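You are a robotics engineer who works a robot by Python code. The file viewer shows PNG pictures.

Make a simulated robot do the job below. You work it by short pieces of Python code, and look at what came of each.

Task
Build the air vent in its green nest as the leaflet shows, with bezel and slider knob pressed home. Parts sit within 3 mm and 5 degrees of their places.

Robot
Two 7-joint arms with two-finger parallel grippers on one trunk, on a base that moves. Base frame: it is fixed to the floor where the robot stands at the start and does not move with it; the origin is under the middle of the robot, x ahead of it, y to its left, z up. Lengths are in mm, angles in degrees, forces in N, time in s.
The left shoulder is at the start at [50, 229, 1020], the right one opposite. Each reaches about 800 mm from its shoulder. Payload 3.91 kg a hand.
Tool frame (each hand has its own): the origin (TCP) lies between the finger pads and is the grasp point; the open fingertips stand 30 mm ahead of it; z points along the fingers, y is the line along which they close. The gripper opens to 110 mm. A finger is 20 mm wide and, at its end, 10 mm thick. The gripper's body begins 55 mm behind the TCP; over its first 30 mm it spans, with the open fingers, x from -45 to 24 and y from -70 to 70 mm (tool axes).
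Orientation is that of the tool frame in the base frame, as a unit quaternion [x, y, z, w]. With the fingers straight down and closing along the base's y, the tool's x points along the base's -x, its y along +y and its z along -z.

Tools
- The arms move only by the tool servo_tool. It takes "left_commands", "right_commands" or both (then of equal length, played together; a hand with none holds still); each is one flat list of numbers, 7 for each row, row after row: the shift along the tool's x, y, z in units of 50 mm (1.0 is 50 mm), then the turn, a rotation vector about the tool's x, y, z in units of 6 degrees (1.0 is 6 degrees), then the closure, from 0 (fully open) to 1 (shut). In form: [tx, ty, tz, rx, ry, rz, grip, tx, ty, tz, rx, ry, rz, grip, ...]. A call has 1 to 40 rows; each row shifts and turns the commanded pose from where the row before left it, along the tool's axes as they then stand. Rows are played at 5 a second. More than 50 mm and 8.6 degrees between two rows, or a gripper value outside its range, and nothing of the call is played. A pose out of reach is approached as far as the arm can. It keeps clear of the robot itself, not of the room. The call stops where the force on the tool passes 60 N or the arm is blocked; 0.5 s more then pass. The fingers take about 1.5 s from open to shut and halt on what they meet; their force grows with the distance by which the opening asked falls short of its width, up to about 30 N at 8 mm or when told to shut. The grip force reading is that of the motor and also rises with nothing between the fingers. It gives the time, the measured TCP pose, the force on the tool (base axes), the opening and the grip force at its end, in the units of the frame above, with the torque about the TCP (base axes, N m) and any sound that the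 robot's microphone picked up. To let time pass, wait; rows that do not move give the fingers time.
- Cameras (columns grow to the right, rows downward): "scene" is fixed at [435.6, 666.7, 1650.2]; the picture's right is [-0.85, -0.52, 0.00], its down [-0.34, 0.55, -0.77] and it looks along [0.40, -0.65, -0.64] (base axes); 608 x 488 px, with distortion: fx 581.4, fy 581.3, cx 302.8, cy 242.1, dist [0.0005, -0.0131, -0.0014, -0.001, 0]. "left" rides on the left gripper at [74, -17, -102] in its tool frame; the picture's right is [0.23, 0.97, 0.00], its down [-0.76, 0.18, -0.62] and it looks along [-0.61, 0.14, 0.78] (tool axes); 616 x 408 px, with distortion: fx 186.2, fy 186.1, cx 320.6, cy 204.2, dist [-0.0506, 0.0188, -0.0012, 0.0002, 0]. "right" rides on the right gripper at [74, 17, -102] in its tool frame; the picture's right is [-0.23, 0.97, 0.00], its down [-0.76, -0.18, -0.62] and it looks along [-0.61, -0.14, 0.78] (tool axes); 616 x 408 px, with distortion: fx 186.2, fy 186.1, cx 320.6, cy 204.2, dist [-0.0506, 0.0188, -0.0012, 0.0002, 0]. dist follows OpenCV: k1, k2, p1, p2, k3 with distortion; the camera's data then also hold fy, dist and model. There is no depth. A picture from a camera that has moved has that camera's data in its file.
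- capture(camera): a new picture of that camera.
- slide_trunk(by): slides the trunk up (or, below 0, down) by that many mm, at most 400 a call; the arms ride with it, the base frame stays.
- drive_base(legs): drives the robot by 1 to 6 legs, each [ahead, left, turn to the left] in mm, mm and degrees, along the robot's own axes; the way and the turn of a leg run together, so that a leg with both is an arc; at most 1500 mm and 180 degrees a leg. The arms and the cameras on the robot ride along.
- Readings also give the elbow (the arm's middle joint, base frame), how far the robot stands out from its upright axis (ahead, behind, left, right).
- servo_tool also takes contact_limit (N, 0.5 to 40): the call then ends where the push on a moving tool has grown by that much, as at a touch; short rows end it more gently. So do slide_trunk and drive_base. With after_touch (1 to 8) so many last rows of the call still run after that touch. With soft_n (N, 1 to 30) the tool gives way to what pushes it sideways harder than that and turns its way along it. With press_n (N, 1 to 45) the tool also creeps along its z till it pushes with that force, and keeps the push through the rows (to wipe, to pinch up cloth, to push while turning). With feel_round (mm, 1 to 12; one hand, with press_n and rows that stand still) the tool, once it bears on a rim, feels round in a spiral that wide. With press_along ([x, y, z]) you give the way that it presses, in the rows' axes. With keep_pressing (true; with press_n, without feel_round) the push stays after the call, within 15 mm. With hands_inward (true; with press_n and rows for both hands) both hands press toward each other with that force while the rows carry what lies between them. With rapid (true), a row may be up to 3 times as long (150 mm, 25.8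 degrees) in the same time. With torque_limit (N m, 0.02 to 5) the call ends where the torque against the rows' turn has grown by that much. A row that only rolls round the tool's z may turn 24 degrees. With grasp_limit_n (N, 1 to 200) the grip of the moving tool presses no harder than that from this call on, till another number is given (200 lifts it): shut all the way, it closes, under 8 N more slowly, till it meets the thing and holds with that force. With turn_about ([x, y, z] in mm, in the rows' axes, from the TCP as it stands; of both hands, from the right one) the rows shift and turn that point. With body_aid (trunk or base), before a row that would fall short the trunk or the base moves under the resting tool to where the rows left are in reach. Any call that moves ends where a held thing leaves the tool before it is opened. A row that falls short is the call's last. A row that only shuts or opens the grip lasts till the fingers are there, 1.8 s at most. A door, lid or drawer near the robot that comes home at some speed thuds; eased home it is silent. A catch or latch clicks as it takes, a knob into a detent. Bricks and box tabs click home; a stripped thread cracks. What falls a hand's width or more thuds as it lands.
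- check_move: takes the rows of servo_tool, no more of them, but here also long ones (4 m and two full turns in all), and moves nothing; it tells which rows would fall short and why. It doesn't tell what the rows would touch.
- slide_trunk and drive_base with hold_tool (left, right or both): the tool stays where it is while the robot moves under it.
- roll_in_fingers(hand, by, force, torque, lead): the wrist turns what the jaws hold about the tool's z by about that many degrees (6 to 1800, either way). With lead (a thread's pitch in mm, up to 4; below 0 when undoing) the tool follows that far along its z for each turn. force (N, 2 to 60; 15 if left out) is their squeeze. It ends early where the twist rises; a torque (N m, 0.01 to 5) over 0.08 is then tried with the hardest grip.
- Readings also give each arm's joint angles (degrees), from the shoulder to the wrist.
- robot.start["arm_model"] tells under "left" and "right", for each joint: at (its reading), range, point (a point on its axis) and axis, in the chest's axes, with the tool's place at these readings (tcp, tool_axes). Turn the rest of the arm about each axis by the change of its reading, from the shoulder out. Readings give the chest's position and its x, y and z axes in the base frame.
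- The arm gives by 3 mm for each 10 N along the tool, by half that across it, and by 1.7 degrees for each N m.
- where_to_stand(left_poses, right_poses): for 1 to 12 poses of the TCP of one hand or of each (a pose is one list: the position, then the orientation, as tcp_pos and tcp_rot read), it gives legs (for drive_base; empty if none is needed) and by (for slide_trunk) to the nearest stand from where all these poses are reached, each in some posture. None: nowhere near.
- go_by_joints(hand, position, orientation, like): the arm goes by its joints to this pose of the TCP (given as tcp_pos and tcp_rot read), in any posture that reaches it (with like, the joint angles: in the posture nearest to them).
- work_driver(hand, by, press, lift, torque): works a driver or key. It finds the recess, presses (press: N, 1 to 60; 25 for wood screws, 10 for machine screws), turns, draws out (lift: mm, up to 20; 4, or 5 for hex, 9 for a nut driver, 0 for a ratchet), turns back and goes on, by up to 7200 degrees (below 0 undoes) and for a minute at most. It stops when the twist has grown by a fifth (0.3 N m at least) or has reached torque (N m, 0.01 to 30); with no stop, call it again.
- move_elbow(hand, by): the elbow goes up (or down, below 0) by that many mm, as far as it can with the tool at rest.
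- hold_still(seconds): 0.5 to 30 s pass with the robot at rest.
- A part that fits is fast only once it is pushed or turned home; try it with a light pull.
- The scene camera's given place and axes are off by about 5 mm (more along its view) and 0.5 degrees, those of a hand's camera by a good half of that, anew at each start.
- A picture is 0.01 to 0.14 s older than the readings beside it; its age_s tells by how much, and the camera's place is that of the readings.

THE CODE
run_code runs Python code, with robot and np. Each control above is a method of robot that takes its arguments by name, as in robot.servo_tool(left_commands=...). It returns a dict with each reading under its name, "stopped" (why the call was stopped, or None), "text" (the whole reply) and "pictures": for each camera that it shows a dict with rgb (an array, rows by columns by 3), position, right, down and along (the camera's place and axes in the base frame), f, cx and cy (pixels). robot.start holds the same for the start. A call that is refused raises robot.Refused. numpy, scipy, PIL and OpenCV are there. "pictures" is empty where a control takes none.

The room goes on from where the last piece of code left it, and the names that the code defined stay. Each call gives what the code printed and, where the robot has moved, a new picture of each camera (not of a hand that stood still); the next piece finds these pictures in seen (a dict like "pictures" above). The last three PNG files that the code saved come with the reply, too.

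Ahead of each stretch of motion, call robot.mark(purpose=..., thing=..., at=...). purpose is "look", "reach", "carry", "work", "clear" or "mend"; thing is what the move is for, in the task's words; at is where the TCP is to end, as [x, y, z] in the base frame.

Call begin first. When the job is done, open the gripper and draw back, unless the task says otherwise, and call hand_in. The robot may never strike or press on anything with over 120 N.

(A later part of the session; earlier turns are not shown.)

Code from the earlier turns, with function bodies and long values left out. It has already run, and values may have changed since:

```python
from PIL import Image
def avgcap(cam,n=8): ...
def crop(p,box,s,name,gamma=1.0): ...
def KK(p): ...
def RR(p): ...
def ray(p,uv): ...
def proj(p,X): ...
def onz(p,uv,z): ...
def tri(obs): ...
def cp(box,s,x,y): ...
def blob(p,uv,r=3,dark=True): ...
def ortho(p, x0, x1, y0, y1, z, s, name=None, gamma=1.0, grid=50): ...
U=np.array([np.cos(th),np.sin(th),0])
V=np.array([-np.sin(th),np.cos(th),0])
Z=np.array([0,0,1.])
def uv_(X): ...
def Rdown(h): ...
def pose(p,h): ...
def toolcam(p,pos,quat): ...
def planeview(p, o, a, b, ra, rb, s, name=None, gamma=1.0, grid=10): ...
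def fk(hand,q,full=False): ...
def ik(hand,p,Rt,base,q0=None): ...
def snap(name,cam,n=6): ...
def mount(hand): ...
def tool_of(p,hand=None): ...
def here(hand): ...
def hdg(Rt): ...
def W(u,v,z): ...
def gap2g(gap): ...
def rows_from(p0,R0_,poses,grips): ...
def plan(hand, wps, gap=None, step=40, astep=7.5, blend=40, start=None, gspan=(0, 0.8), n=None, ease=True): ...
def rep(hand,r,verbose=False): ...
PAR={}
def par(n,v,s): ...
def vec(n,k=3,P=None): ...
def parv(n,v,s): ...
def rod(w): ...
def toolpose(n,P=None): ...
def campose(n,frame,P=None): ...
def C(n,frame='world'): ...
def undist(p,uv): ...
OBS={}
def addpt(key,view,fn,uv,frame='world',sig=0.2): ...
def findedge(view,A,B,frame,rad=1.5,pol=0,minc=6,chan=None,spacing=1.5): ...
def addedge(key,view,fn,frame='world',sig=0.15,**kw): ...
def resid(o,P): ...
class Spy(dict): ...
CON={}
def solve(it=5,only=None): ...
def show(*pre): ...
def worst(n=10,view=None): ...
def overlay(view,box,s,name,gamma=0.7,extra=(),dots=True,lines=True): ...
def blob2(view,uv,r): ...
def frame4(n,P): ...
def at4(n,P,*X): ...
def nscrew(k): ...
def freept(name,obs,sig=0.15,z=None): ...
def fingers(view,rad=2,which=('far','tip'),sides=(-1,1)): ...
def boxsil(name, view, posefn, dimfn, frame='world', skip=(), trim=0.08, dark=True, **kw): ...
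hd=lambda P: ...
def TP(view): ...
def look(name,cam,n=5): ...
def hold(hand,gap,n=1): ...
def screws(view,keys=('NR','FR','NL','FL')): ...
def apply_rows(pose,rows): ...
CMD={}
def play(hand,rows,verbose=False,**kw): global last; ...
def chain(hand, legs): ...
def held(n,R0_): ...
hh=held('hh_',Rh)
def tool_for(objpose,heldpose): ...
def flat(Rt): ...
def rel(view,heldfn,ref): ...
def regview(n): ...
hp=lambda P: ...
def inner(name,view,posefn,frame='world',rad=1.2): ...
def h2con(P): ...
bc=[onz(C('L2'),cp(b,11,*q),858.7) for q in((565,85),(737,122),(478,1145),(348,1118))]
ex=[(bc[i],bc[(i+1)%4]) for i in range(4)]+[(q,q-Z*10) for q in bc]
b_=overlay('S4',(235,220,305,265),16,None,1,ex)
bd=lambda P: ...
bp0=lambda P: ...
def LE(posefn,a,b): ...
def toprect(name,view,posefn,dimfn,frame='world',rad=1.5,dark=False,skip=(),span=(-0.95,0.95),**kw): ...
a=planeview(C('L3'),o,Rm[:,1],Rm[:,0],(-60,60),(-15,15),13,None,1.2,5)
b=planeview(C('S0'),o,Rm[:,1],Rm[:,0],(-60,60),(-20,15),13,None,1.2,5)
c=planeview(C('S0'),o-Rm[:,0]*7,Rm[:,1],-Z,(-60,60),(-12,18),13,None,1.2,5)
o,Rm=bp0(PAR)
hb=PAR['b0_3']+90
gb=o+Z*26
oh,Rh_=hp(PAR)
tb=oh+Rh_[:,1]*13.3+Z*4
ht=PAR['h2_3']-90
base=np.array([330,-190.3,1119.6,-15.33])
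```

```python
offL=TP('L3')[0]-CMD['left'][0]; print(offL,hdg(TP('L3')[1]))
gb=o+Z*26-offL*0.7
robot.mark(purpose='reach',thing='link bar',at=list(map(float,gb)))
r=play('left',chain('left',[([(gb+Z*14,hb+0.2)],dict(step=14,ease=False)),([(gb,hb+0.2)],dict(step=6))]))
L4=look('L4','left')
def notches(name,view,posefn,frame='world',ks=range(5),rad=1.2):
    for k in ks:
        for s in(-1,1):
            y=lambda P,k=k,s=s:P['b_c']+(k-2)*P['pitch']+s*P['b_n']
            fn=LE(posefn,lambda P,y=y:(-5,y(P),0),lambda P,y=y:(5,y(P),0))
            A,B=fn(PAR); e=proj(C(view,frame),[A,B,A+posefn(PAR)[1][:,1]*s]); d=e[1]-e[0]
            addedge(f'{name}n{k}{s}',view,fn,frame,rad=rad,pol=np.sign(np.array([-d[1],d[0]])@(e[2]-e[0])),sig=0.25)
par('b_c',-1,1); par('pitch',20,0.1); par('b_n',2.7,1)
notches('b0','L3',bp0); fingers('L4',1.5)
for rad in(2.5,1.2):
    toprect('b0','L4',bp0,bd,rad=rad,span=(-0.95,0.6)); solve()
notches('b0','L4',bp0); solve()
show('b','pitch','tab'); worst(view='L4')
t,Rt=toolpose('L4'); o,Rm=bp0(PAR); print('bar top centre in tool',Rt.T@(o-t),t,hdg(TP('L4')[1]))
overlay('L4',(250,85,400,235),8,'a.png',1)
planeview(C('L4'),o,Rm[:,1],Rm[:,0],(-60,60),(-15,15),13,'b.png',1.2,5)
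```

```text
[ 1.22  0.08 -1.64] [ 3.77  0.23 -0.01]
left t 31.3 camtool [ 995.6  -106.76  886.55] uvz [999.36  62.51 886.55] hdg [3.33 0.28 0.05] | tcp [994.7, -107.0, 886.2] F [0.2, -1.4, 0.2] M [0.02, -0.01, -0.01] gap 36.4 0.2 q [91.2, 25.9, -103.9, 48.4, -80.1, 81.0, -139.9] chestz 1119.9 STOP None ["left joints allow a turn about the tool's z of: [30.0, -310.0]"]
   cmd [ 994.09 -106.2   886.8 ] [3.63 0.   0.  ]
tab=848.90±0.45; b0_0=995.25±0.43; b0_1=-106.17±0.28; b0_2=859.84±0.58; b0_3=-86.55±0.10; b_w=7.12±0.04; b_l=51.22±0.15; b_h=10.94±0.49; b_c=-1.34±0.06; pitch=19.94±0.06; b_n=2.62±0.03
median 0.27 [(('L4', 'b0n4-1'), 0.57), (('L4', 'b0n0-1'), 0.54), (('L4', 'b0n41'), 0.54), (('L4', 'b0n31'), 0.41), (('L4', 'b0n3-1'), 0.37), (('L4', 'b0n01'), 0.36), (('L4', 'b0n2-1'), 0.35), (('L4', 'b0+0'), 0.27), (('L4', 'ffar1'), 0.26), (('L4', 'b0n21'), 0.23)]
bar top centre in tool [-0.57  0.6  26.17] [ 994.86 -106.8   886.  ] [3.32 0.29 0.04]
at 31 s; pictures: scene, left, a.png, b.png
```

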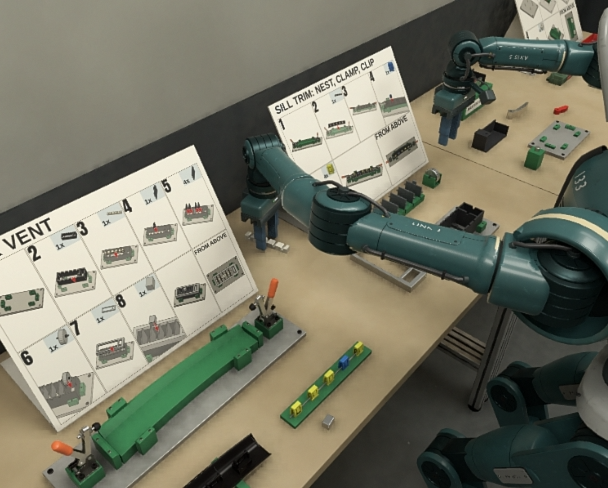

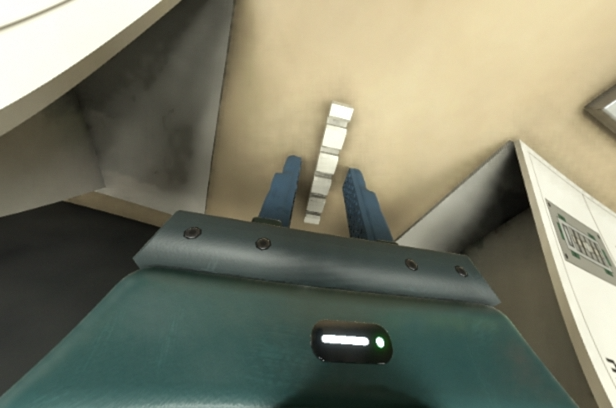

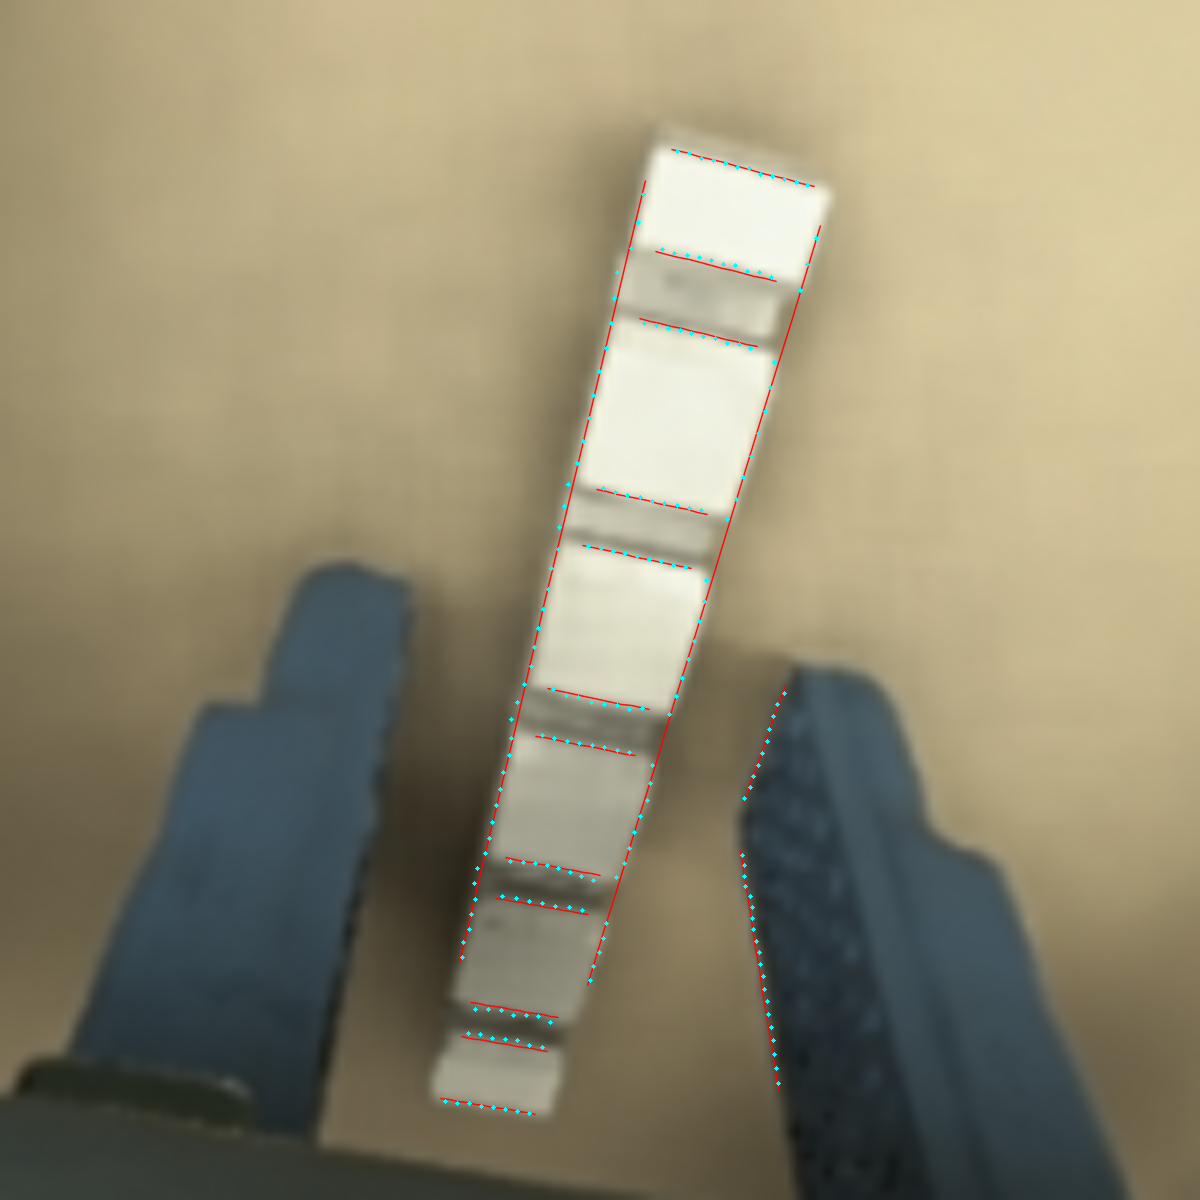

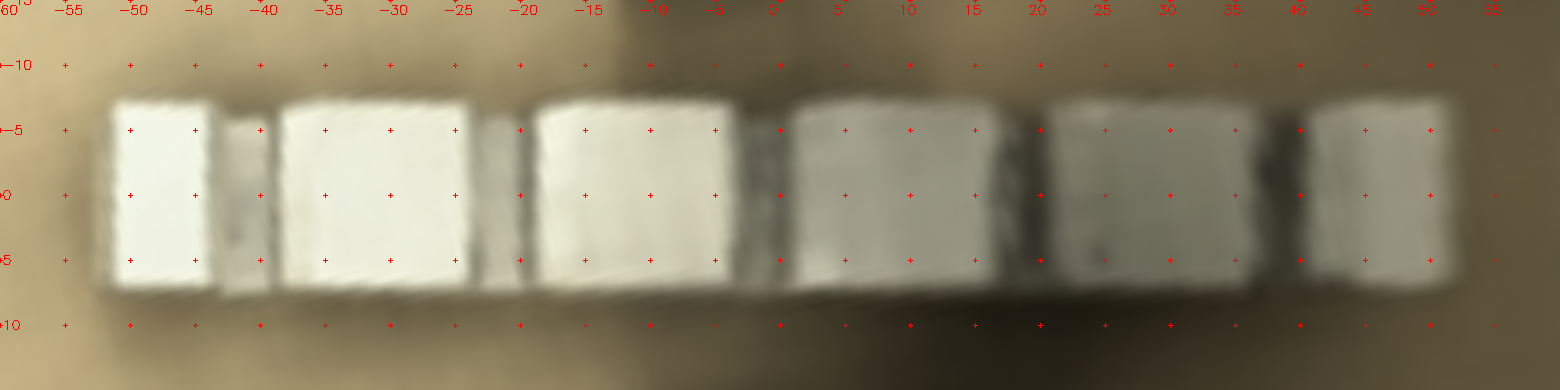

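```python
r=play('left',hold('left',0),grasp_limit_n=12)
L5=look('L5','left')
print('gap',r['left_finger_gap'])
overlay('L5',(250,85,400,235),8,'a.png',1)
```

```text
left t 33.1 camtool [ 995.6  -106.65  886.45] uvz [999.33  62.63 886.45] hdg [3.35 0.28 0.05] | tcp [994.6, -106.9, 886.1] F [0.3, 0.7, -0.1] M [0.0, 0.0, -0.01] gap 13.6 11.6 q [91.2, 25.9, -103.9, 48.4, -80.1, 81.0, -139.9] chestz 1119.9 STOP None ["left joints allow a turn about the tool's z of: [30.0, -310.0]"]
   cmd [ 994.09 -106.2   886.8 ] [3.63 0.   0.  ]
gap 13.6
at 33 s; pictures: scene, left, a.png
```

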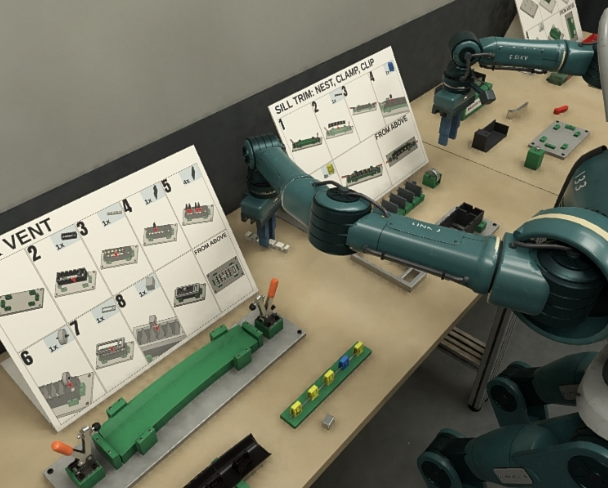

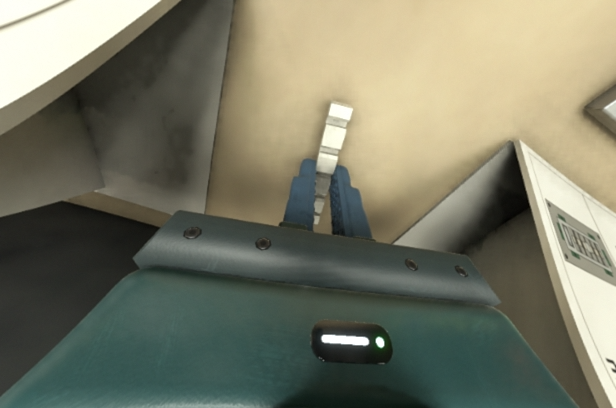

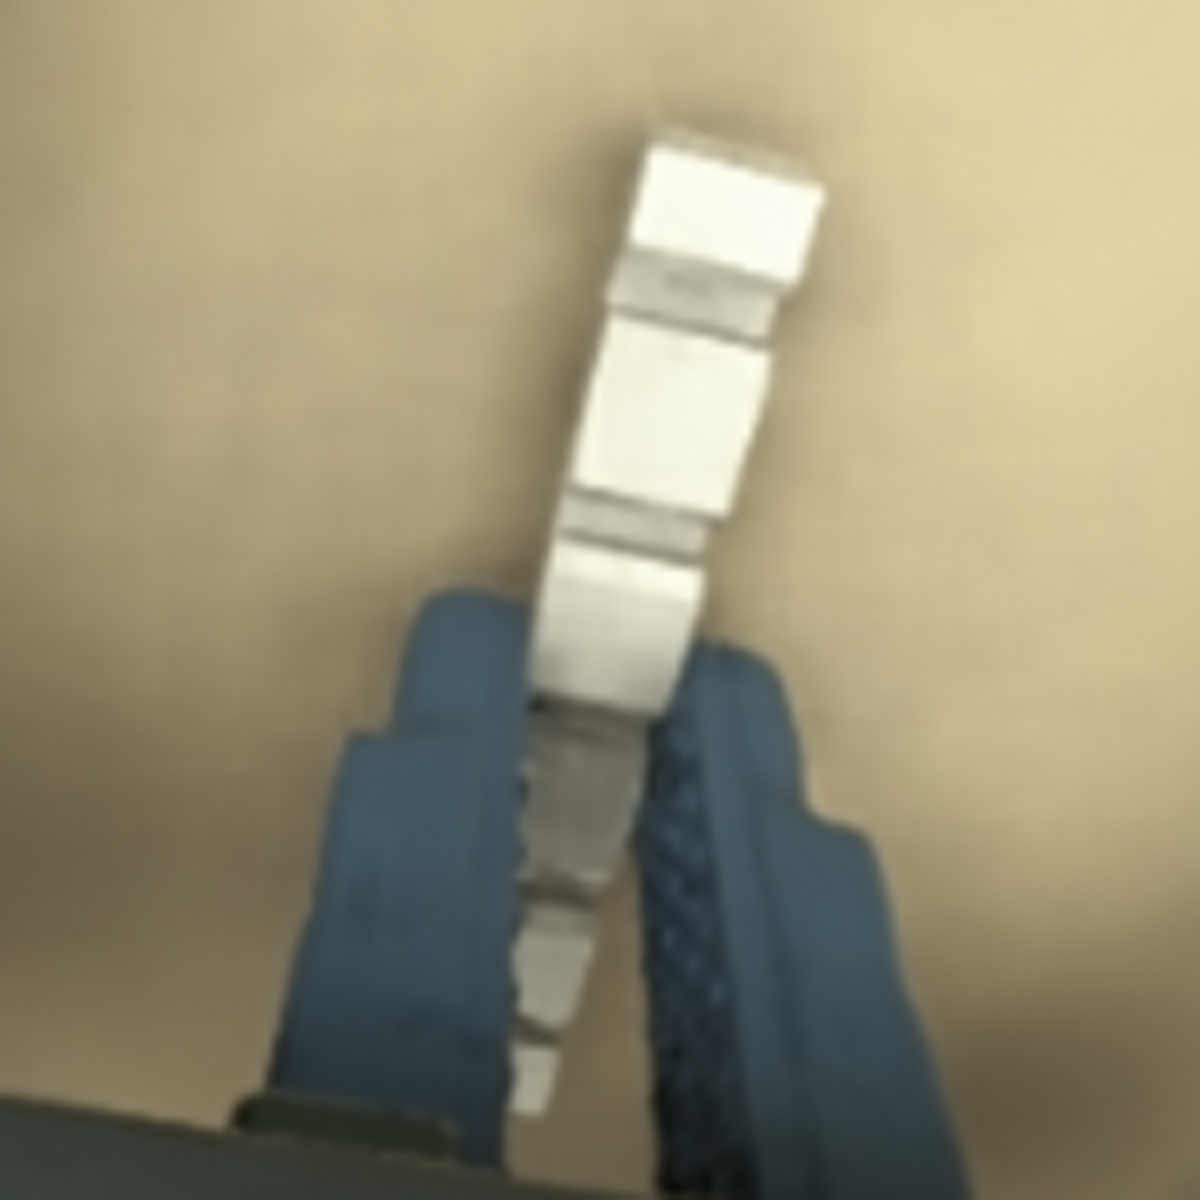

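```python
Rb=Rdown(90).inv().as_matrix()
parv('bh_t',[-0.6,0,26.2],1.5); parv('bh_r',[0,0,0],0.6); bh=held('bh_',Rb)
def barheld(v):
    toprect('bh',v,bh,bd,'tool',rad=1.5,span=(-0.97,-0.3),skip=('0+',))
    addedge('bh0+',v,LE(bh,lambda P:(-5.5,P['b_l'],0),lambda P:(-3,P['b_l'],0)),'tool',rad=1.5,spacing=1)
barheld('L5')
def bcon(P):
    t,Rt=toolpose('L4',P); a,b=bh(P); o,Rm=bp0(P); M=Rt@b
    return np.r_[(t+Rt@a-o)[2],np.degrees(M[2,0]),np.degrees(M[2,1])]
CON['bh']=(bcon,0.1)
solve(); show('bh'); worst(view='L5')
R180=np.diag([-1.,-1,1])
def bartarget(z):
    oh,Rh_=hp(PAR); return oh+Rh_[:,1]*13.1+Z*z,Rh_@R180
pt,Rt=tool_for(bartarget(16),bh(PAR)); ht=hdg(Rt)[0]; print(pt,hdg(Rt))
pt=pt+Z*0.8
p0,Rc=CMD['left']
rows=chain('left',[([(p0+Z*12,Rc)],dict(step=6,ease=False)),([(p0+Z*65-U*10,Rc),(W(850,45,972),-14),(W(750,-90,972),-62),(np.r_[pt[:2],968],ht+1),(pt,ht)],dict(step=36,blend=50))])
print(len(rows)//7,robot.check_move(left_commands=rows)['text'])
```

```text
bh_t0=-0.65±0.34; bh_t1=-0.07±0.16; bh_t2=26.15±0.48; bh_r0=0.03±0.12; bh_r1=-0.29±0.11; bh_r2=0.17±0.24
median 0.17 [(('L5', 'bh+0'), 0.29), (('L5', 'bh-0'), 0.25), (('L5', 'bh0-'), 0.09), (('L5', 'bh0+'), 0.03)]
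[ 665.7  -318.58  940.27] [-99.73   0.29   0.03]
21 every row is in reach
at 33 s; pictures: scene
```

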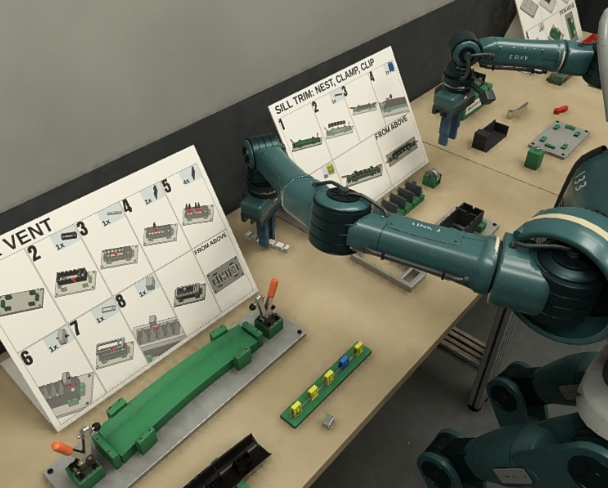

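```python
robot.mark(purpose='carry',thing='link bar',at=[float(pt[0]),float(pt[1]),902.0])
r=play('left',rows)
L6=look('L6','left'); print(screws('L6',('NL','FL')))
barheld('L6'); solve(); worst(view='L6'); show('bh')
print(rel('L6',bh,bartarget(0)))
def boxlines(pose,w,l,h,fr='world'):
    o,Rm=pose; c=[o+Rm@np.array([a*w,b*l,0]) for a,b in((1,1),(1,-1),(-1,-1),(-1,1))]; d=Rm[:,2]*h
    return [(c[i],c[(i+1)%4],fr) for i in range(4)]+([(c[i]-d,c[(i+1)%4]-d,fr) for i in range(4)] if h else [])
overlay('L6',(220,30,460,240),6,'a.png',0.6,boxlines(hp(PAR),25,70,0)+boxlines(hp(PAR),22,67,0))
```

```text
left t 37.8 camtool [ 666.58 -317.02  940.75] uvz [ 710.46 -200.18  940.75] hdg [-99.6   -0.02  -0.24] | tcp [666.6, -317.7, 940.5] F [0.5, -0.1, -1.2] M [-0.04, -0.01, -0.02] gap 13.5 11.5 q [99.2, 10.4, -97.0, 104.4, -82.2, 82.6, -171.4] chestz 1119.3 STOP None ["left joints allow a turn about the tool's z of: [0.0, -360.0]"]
   cmd [ 665.7  -318.58  941.07] [-99.73   0.     0.  ]
[('NL', array([ 0.1, -0.3])), ('FL', array([ 0.3, -0.3]))]
median 0.18 [(('L6', 'bh+0'), 0.5), (('L6', 'bh-0'), 0.35), (('L6', 'bh0+'), 0.25), (('L6', 'bh0-'), 0.1), (('L6', 'nsFL'), 0.03), (('L6', 'nsNL'), 0.02)]
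bh_t0=-0.67±0.34; bh_t1=-0.02±0.13; bh_t2=26.04±0.48; bh_r0=0.03±0.12; bh_r1=-0.33±0.11; bh_r2=0.10±0.18
(array([-0.36, -1.43, 16.21]), array([ 0.32, -0.34,  0.2 ]))
at 38 s; pictures: scene, left, a.png
```

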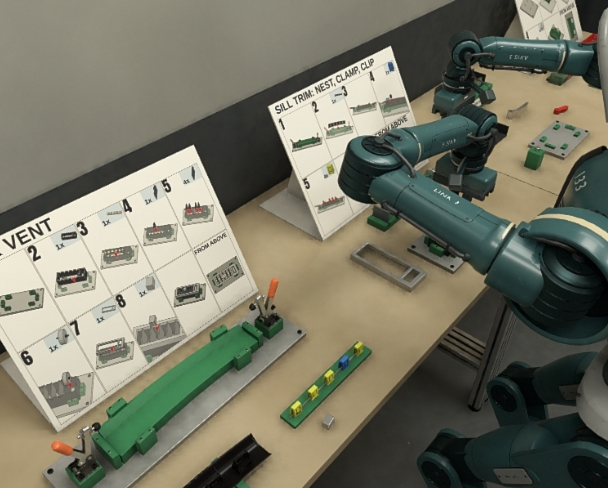

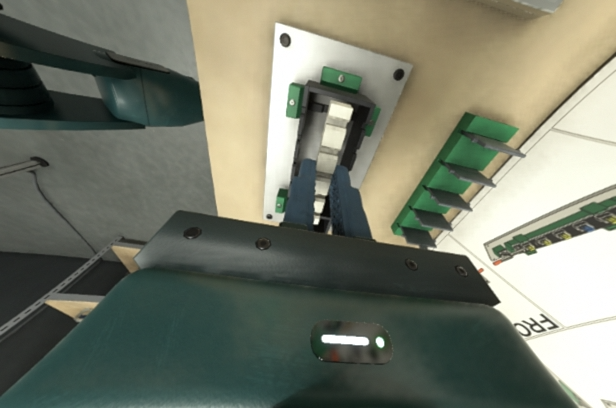

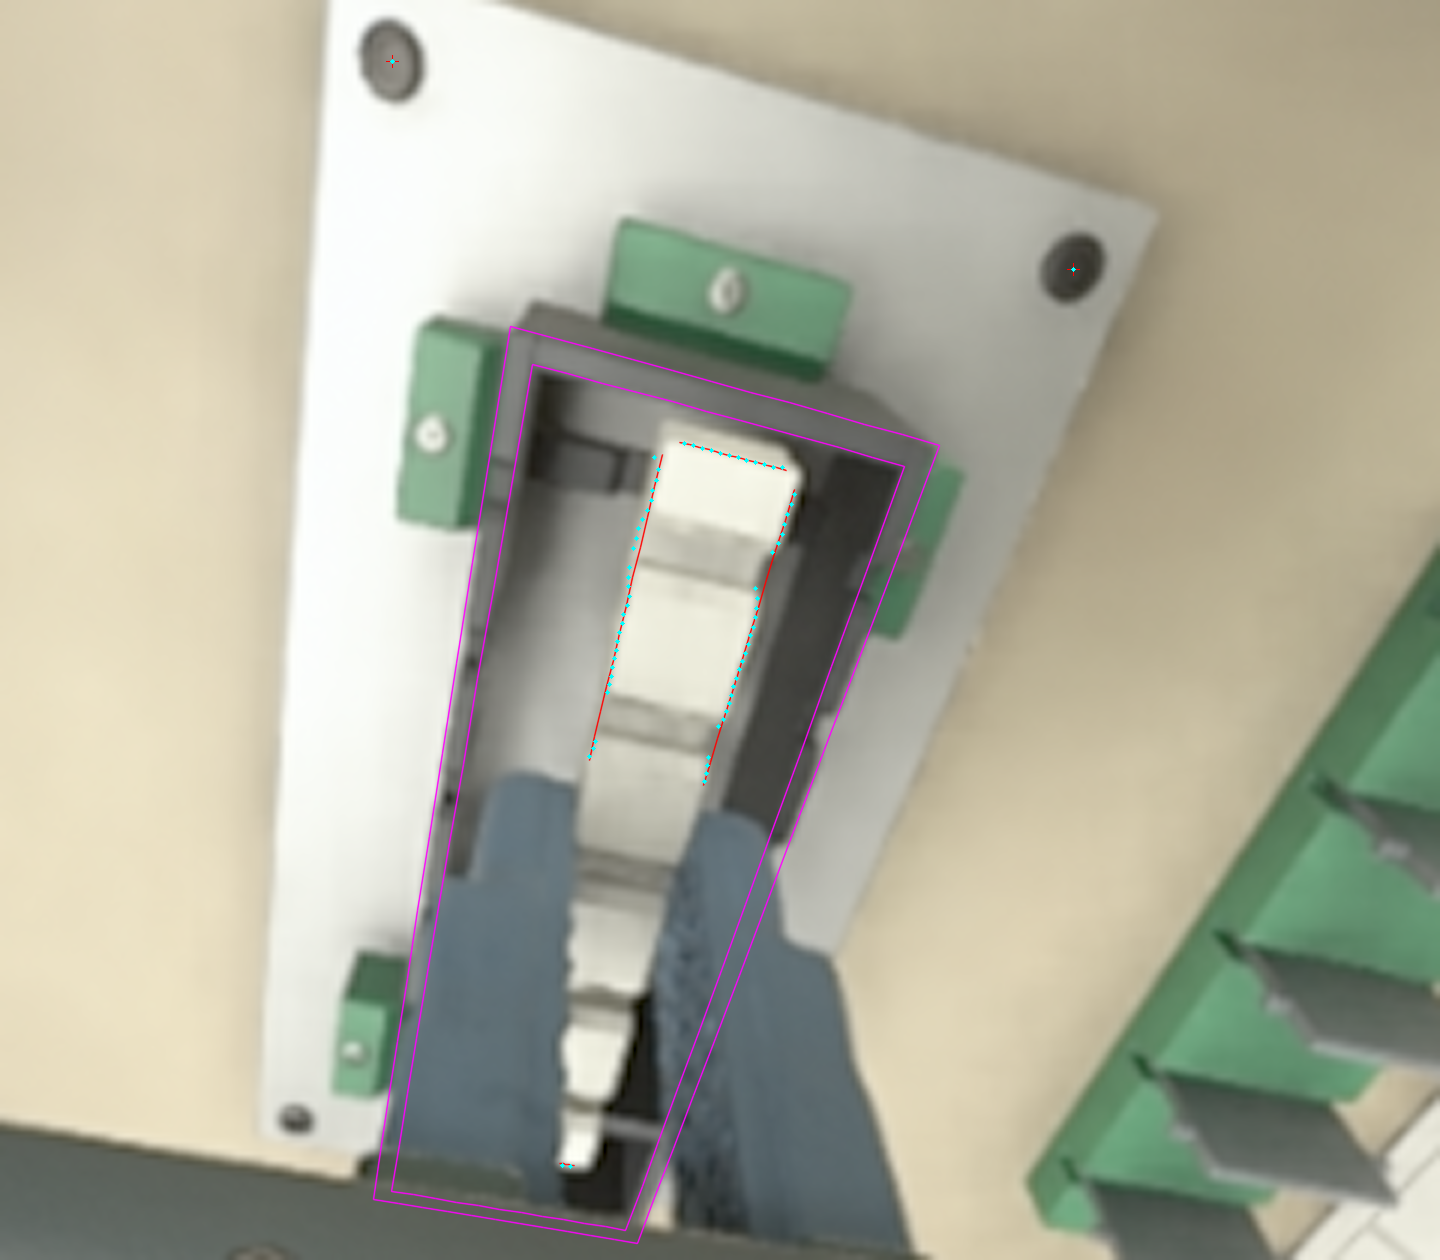

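```python
print(screws('L6',('NR',))); solve(3); e,er=rel('L6',bh,bartarget(0)); print(e,er)
p0,Rc=CMD['left']; d=-bartarget(0)[1]@np.r_[e[:2],0]; dz=TP('L6')[0][2]-(PAR['h2_2']+4.6)
r=play('left',chain('left',[([(p0+d-Z*2.5,Rc),(p0+d-Z*dz,Rc)],dict(step=3,blend=1))]),contact_limit=3)
L7=look('L7','left'); print(screws('L7',('NL','FL')))
barheld('L7'); solve(); worst(view='L7')
print(rel('L7',bh,bartarget(0)),TP('L7')[0])
overlay('L7',(220,30,460,240),6,'a.png',0.6,boxlines(hp(PAR),25,70,0)+boxlines(hp(PAR),22,67,0))
overlay('L7',(260,70,410,230),9,'b.png',0.5,lines=False)
```

```text
[('NR', array([0.1, 0.5]))]
[-0.36 -1.47 16.47] [ 0.35 -0.35  0.24]
left t 41.1 camtool [ 665.96 -318.64  903.94] uvz [ 710.13 -201.88  903.94] hdg [-99.8   -0.07  -0.2 ] | tcp [665.7, -318.9, 903.2] F [0.9, -0.4, -0.1] M [0.0, 0.02, -0.01] gap 13.5 10.8 q [95.6, 9.6, -100.2, 104.0, -86.5, 79.6, -171.0] chestz 1119.3 STOP None ["left joints allow a turn about the tool's z of: [0.0, -360.0]"]
   cmd [ 665.1  -319.97  903.21] [-99.73   0.     0.  ]
[('NL', array([-0. , -0.3])), ('FL', array([ 0.2, -0.2]))]
median 0.09 [(('L7', 'bh+0'), 0.59), (('L7', 'bh-0'), 0.35), (('L7', 'bh0+'), 0.09), (('L7', 'nsNL'), 0.05), (('L7', 'nsFL'), 0.04)]
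(array([  0.23,   0.08, -20.82]), array([ 0.45, -0.31, -0.14])) [ 665.68 -318.55  903.38]
at 41 s; pictures: scene, left, a.png, b.png
```

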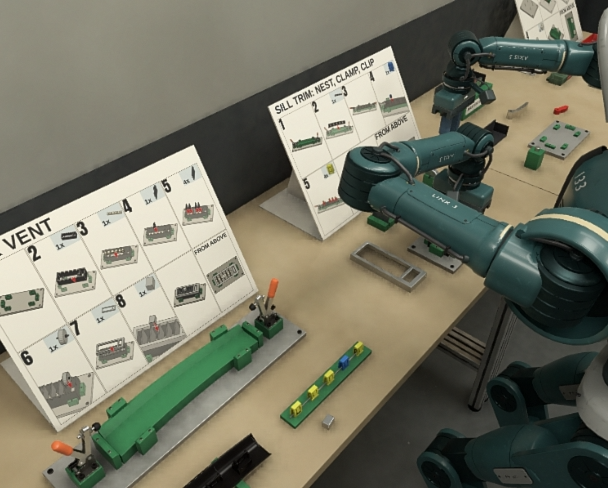

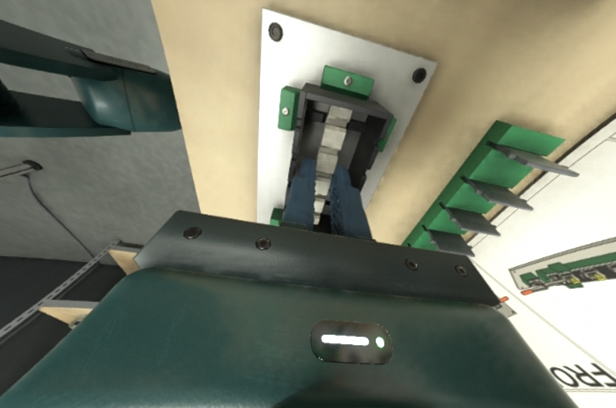

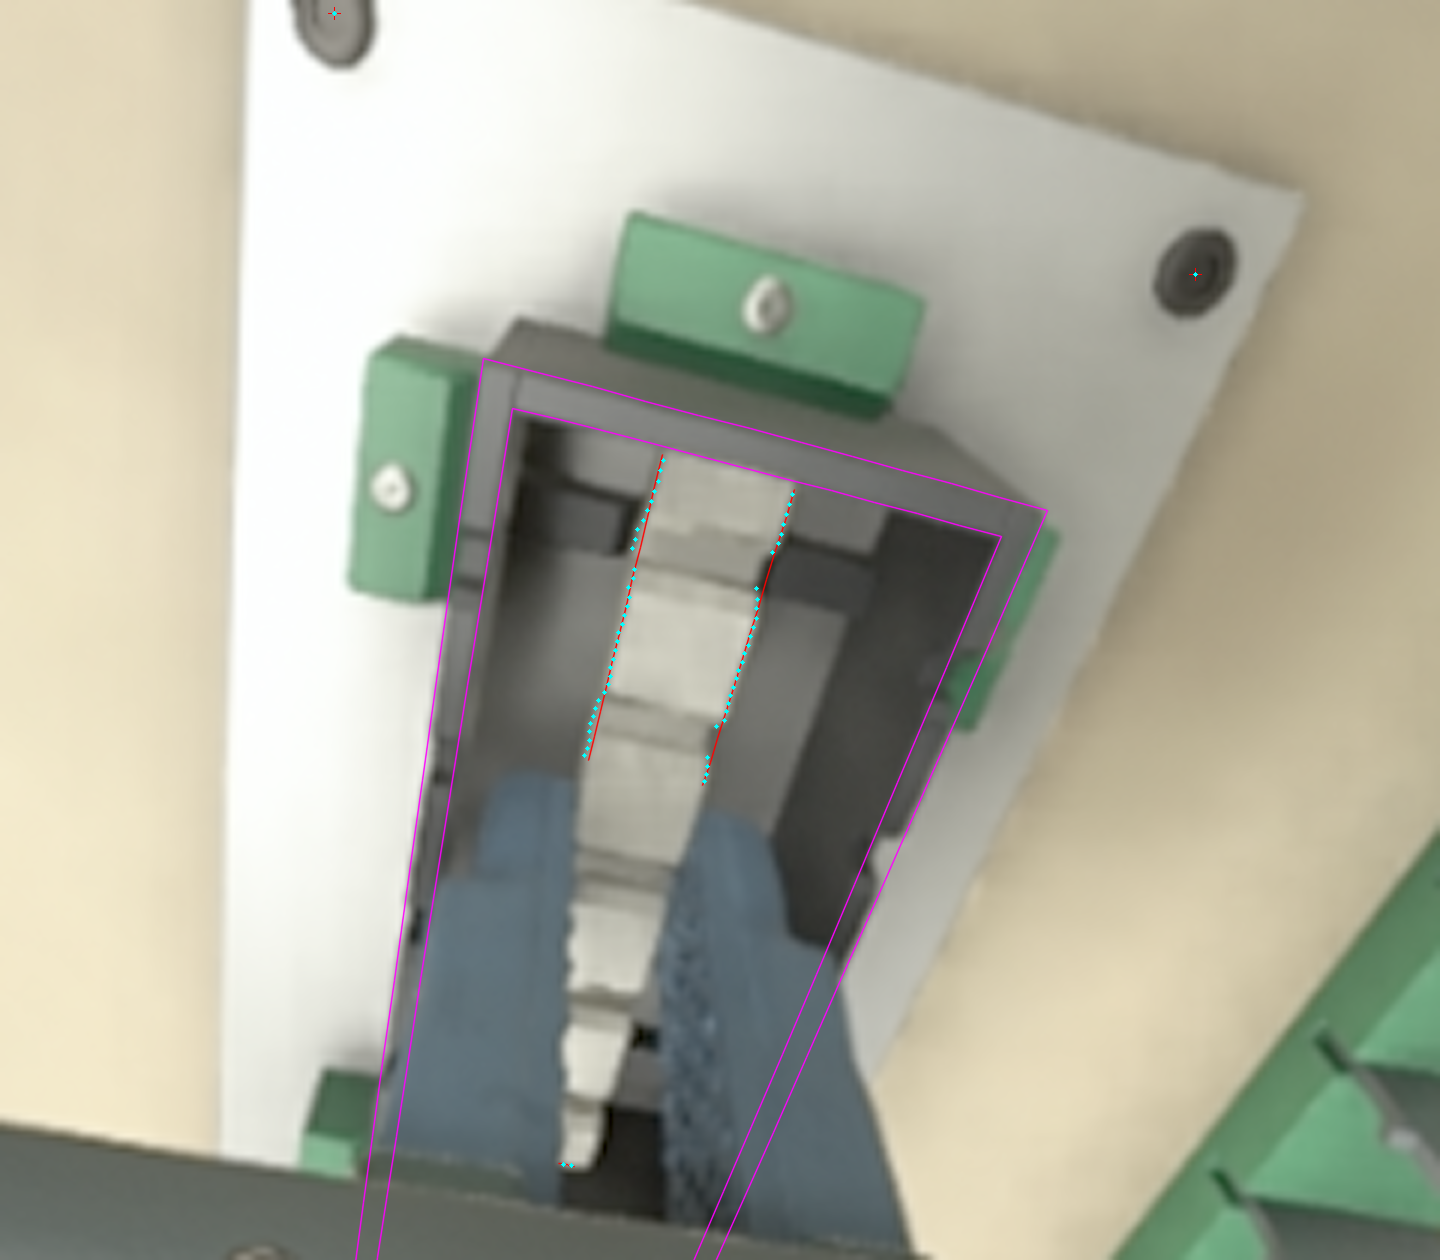

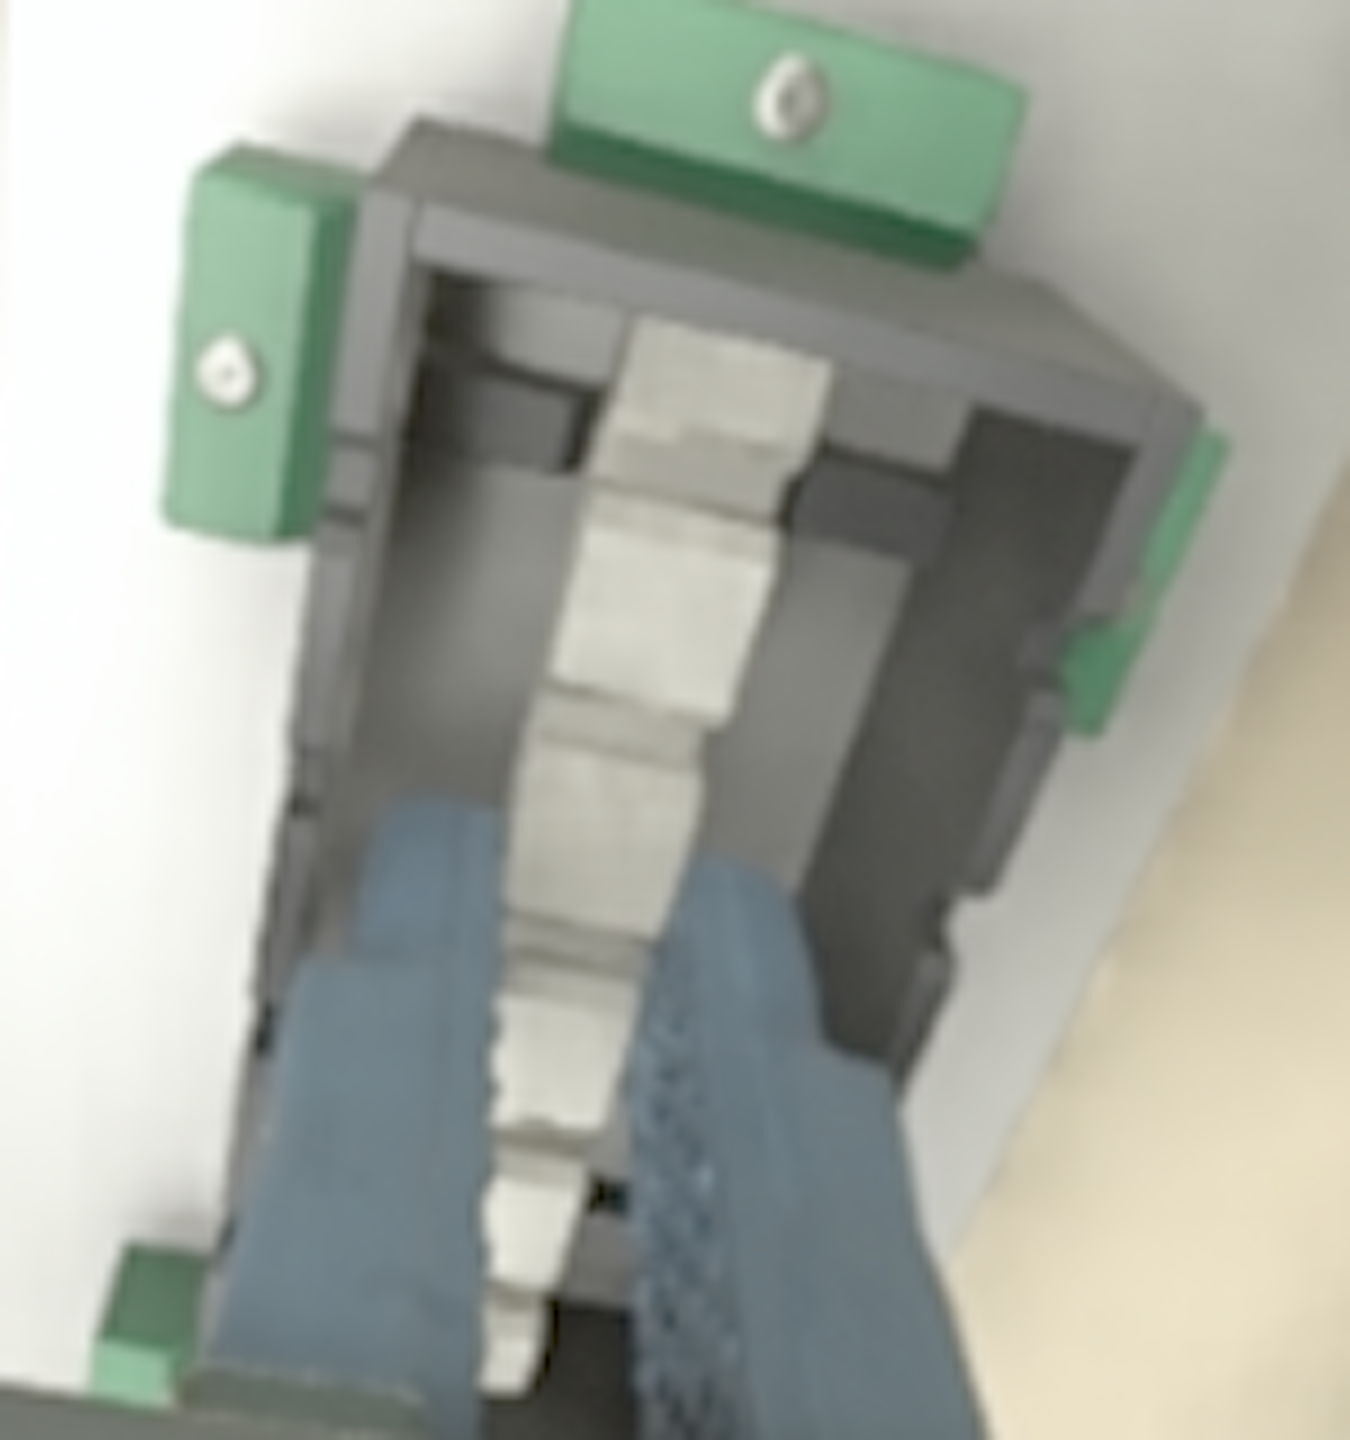

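```python
r=play('left',[0,0,1.0/50,0,0,0,1.0,0,0,0,0,0,0,1.0])
robot.mark(purpose='clear',thing='link bar',at=list(map(float,CMD['left'][0]+Z*45)))
r=play('left',hold('left',18.5,2))
L8=look('L8','left'); print(screws('L8',('NL','FL')))
o,Rm=bartarget(-25.6)
parv('b1_',list(o)+[PAR['h2_3']+180],[2,2,3,1]); bp1=lambda P:frame4('b1_',P)
for it in range(2):
    toprect('b1','L8',bp1,bd,rad=1.5,span=(-0.9,-0.1),skip=('0+','0-')); notches('b1','L8',bp1,ks=(1,2,3,4))
    addedge('b10+','L8',LE(bp1,lambda P:(-5.5,P['b_l'],0),lambda P:(-1,P['b_l'],0)),rad=1.5,spacing=1)
    solve()
worst(view='L8'); print(Rm.T@(bp1(PAR)[0]-bartarget(0)[0]),PAR['b1_3']-180-PAR['h2_3']); show('b1')
overlay('L8',(260,70,410,230),9,'a.png',0.5,dots=False)
```

```text
left t 41.6 camtool [ 665.98 -318.75  903.84] uvz [ 710.17 -201.98  903.84] hdg [-99.81  -0.07  -0.18] | tcp [665.7, -318.9, 903.1] F [-0.4, -0.4, 0.1] M [-0.02, 0.01, 0.0] gap 13.5 11.6 q [95.6, 9.5, -100.2, 104.0, -86.5, 79.6, -171.0] chestz 1119.3 STOP None ["left joints allow a turn about the tool's z of: [0.0, -360.0]"]
   cmd [ 665.1  -319.97  902.21] [-99.73   0.     0.  ]
left t 42.4 camtool [ 665.73 -318.66  903.47] uvz [ 709.9  -201.93  903.47] hdg [-99.85  -0.03  -0.24] | tcp [665.7, -319.0, 902.7] F [0.5, -0.2, 0.5] M [-0.01, 0.0, -0.01] gap 18.8 0.1 q [95.6, 9.5, -100.3, 104.0, -86.6, 79.5, -171.0] chestz 1119.3 STOP None ["left joints allow a turn about the tool's z of: [0.0, -360.0]"]
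   cmd [ 665.1  -319.97  902.21] [-99.73   0.     0.  ]
[('NL', array([-0. , -0.2])), ('FL', array([ 0.2, -0.1]))]
median 0.31 [(('L8', 'b1n3-1'), 0.65), (('L8', 'b1n4-1'), 0.61), (('L8', 'b1n41'), 0.54), (('L8', 'b1+0'), 0.48), (('L8', 'b1n31'), 0.42), (('L8', 'b1-0'), 0.32), (('L8', 'b1n11'), 0.31), (('L8', 'b1n2-1'), 0.19), (('L8', 'b1n1-1'), 0.19), (('L8', 'b1n21'), 0.15)]
[  0.26  -0.42 -24.4 ] 0.11527520714670203
b1_0=665.42±0.22; b1_1=-318.75±0.38; b1_2=873.84±0.61; b1_3=170.22±0.25
at 42 s; pictures: scene, left, a.png
```

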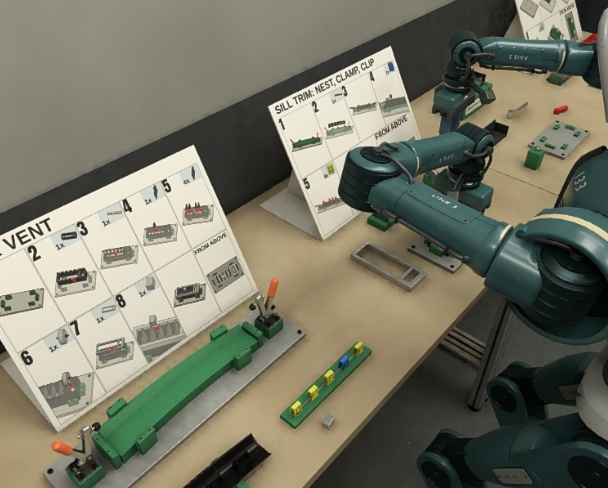

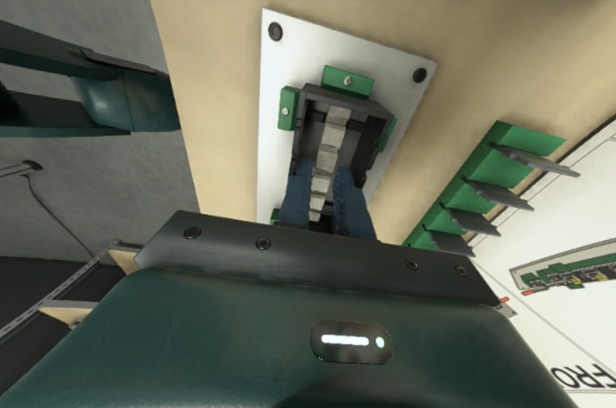

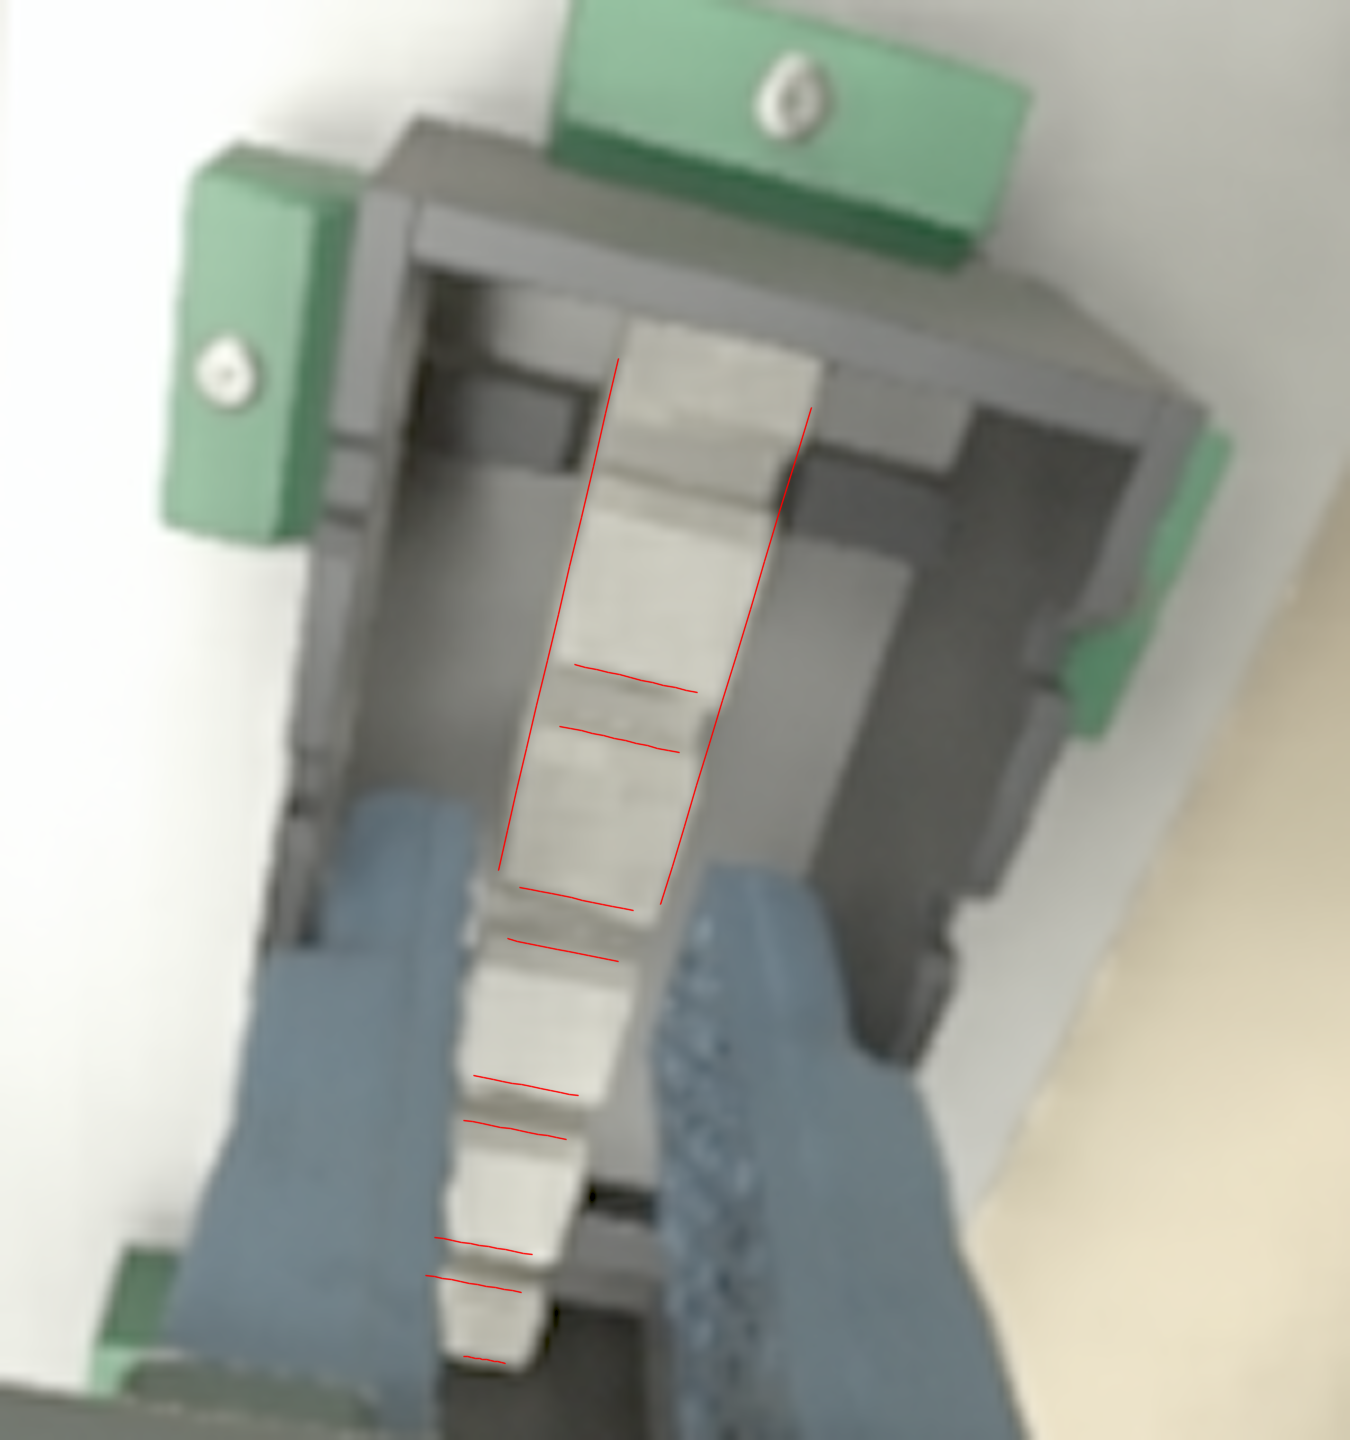

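```python
p0,Rc=CMD['left']
waitL=W(750,45,965)
robot.mark(purpose='clear',thing='link bar',at=list(map(float,waitL)))
rows=chain('left',[([(p0+Z*30,Rc)],dict(step=3.4,ease=False)),([(p0+Z*60+V*5,Rc),(waitL,-12)],dict(step=36,blend=25,gap=88,gspan=(0.25,0.9)))])
print(len(rows)//7,robot.check_move(left_commands=rows)['text'])
r=play('left',rows)
L9=look('L9','left'); S5=look('S5','scene')
crop(L9,(0,0,330,200),4.5,'a.png',0.6)
```

```text
23 every row is in reach
left t 47.4 camtool [748.45 -80.99 965.45] uvz [751.4   46.28 965.45] hdg [-11.95  -0.05  -0.04] | tcp [748.0, -80.9, 964.6] F [-0.2, 0.6, 0.3] M [0.0, -0.01, -0.01] gap 88.4 0.1 q [107.2, 56.7, -102.7, 122.8, -81.1, 86.6, -111.9] chestz 1119.5 STOP None ["left joints allow a turn about the tool's z of: [60.0, -290.0]"]
   cmd [746.86 -82.01 965.  ] [-12.   0.   0.]
at 47 s; pictures: scene, left, a.png
```

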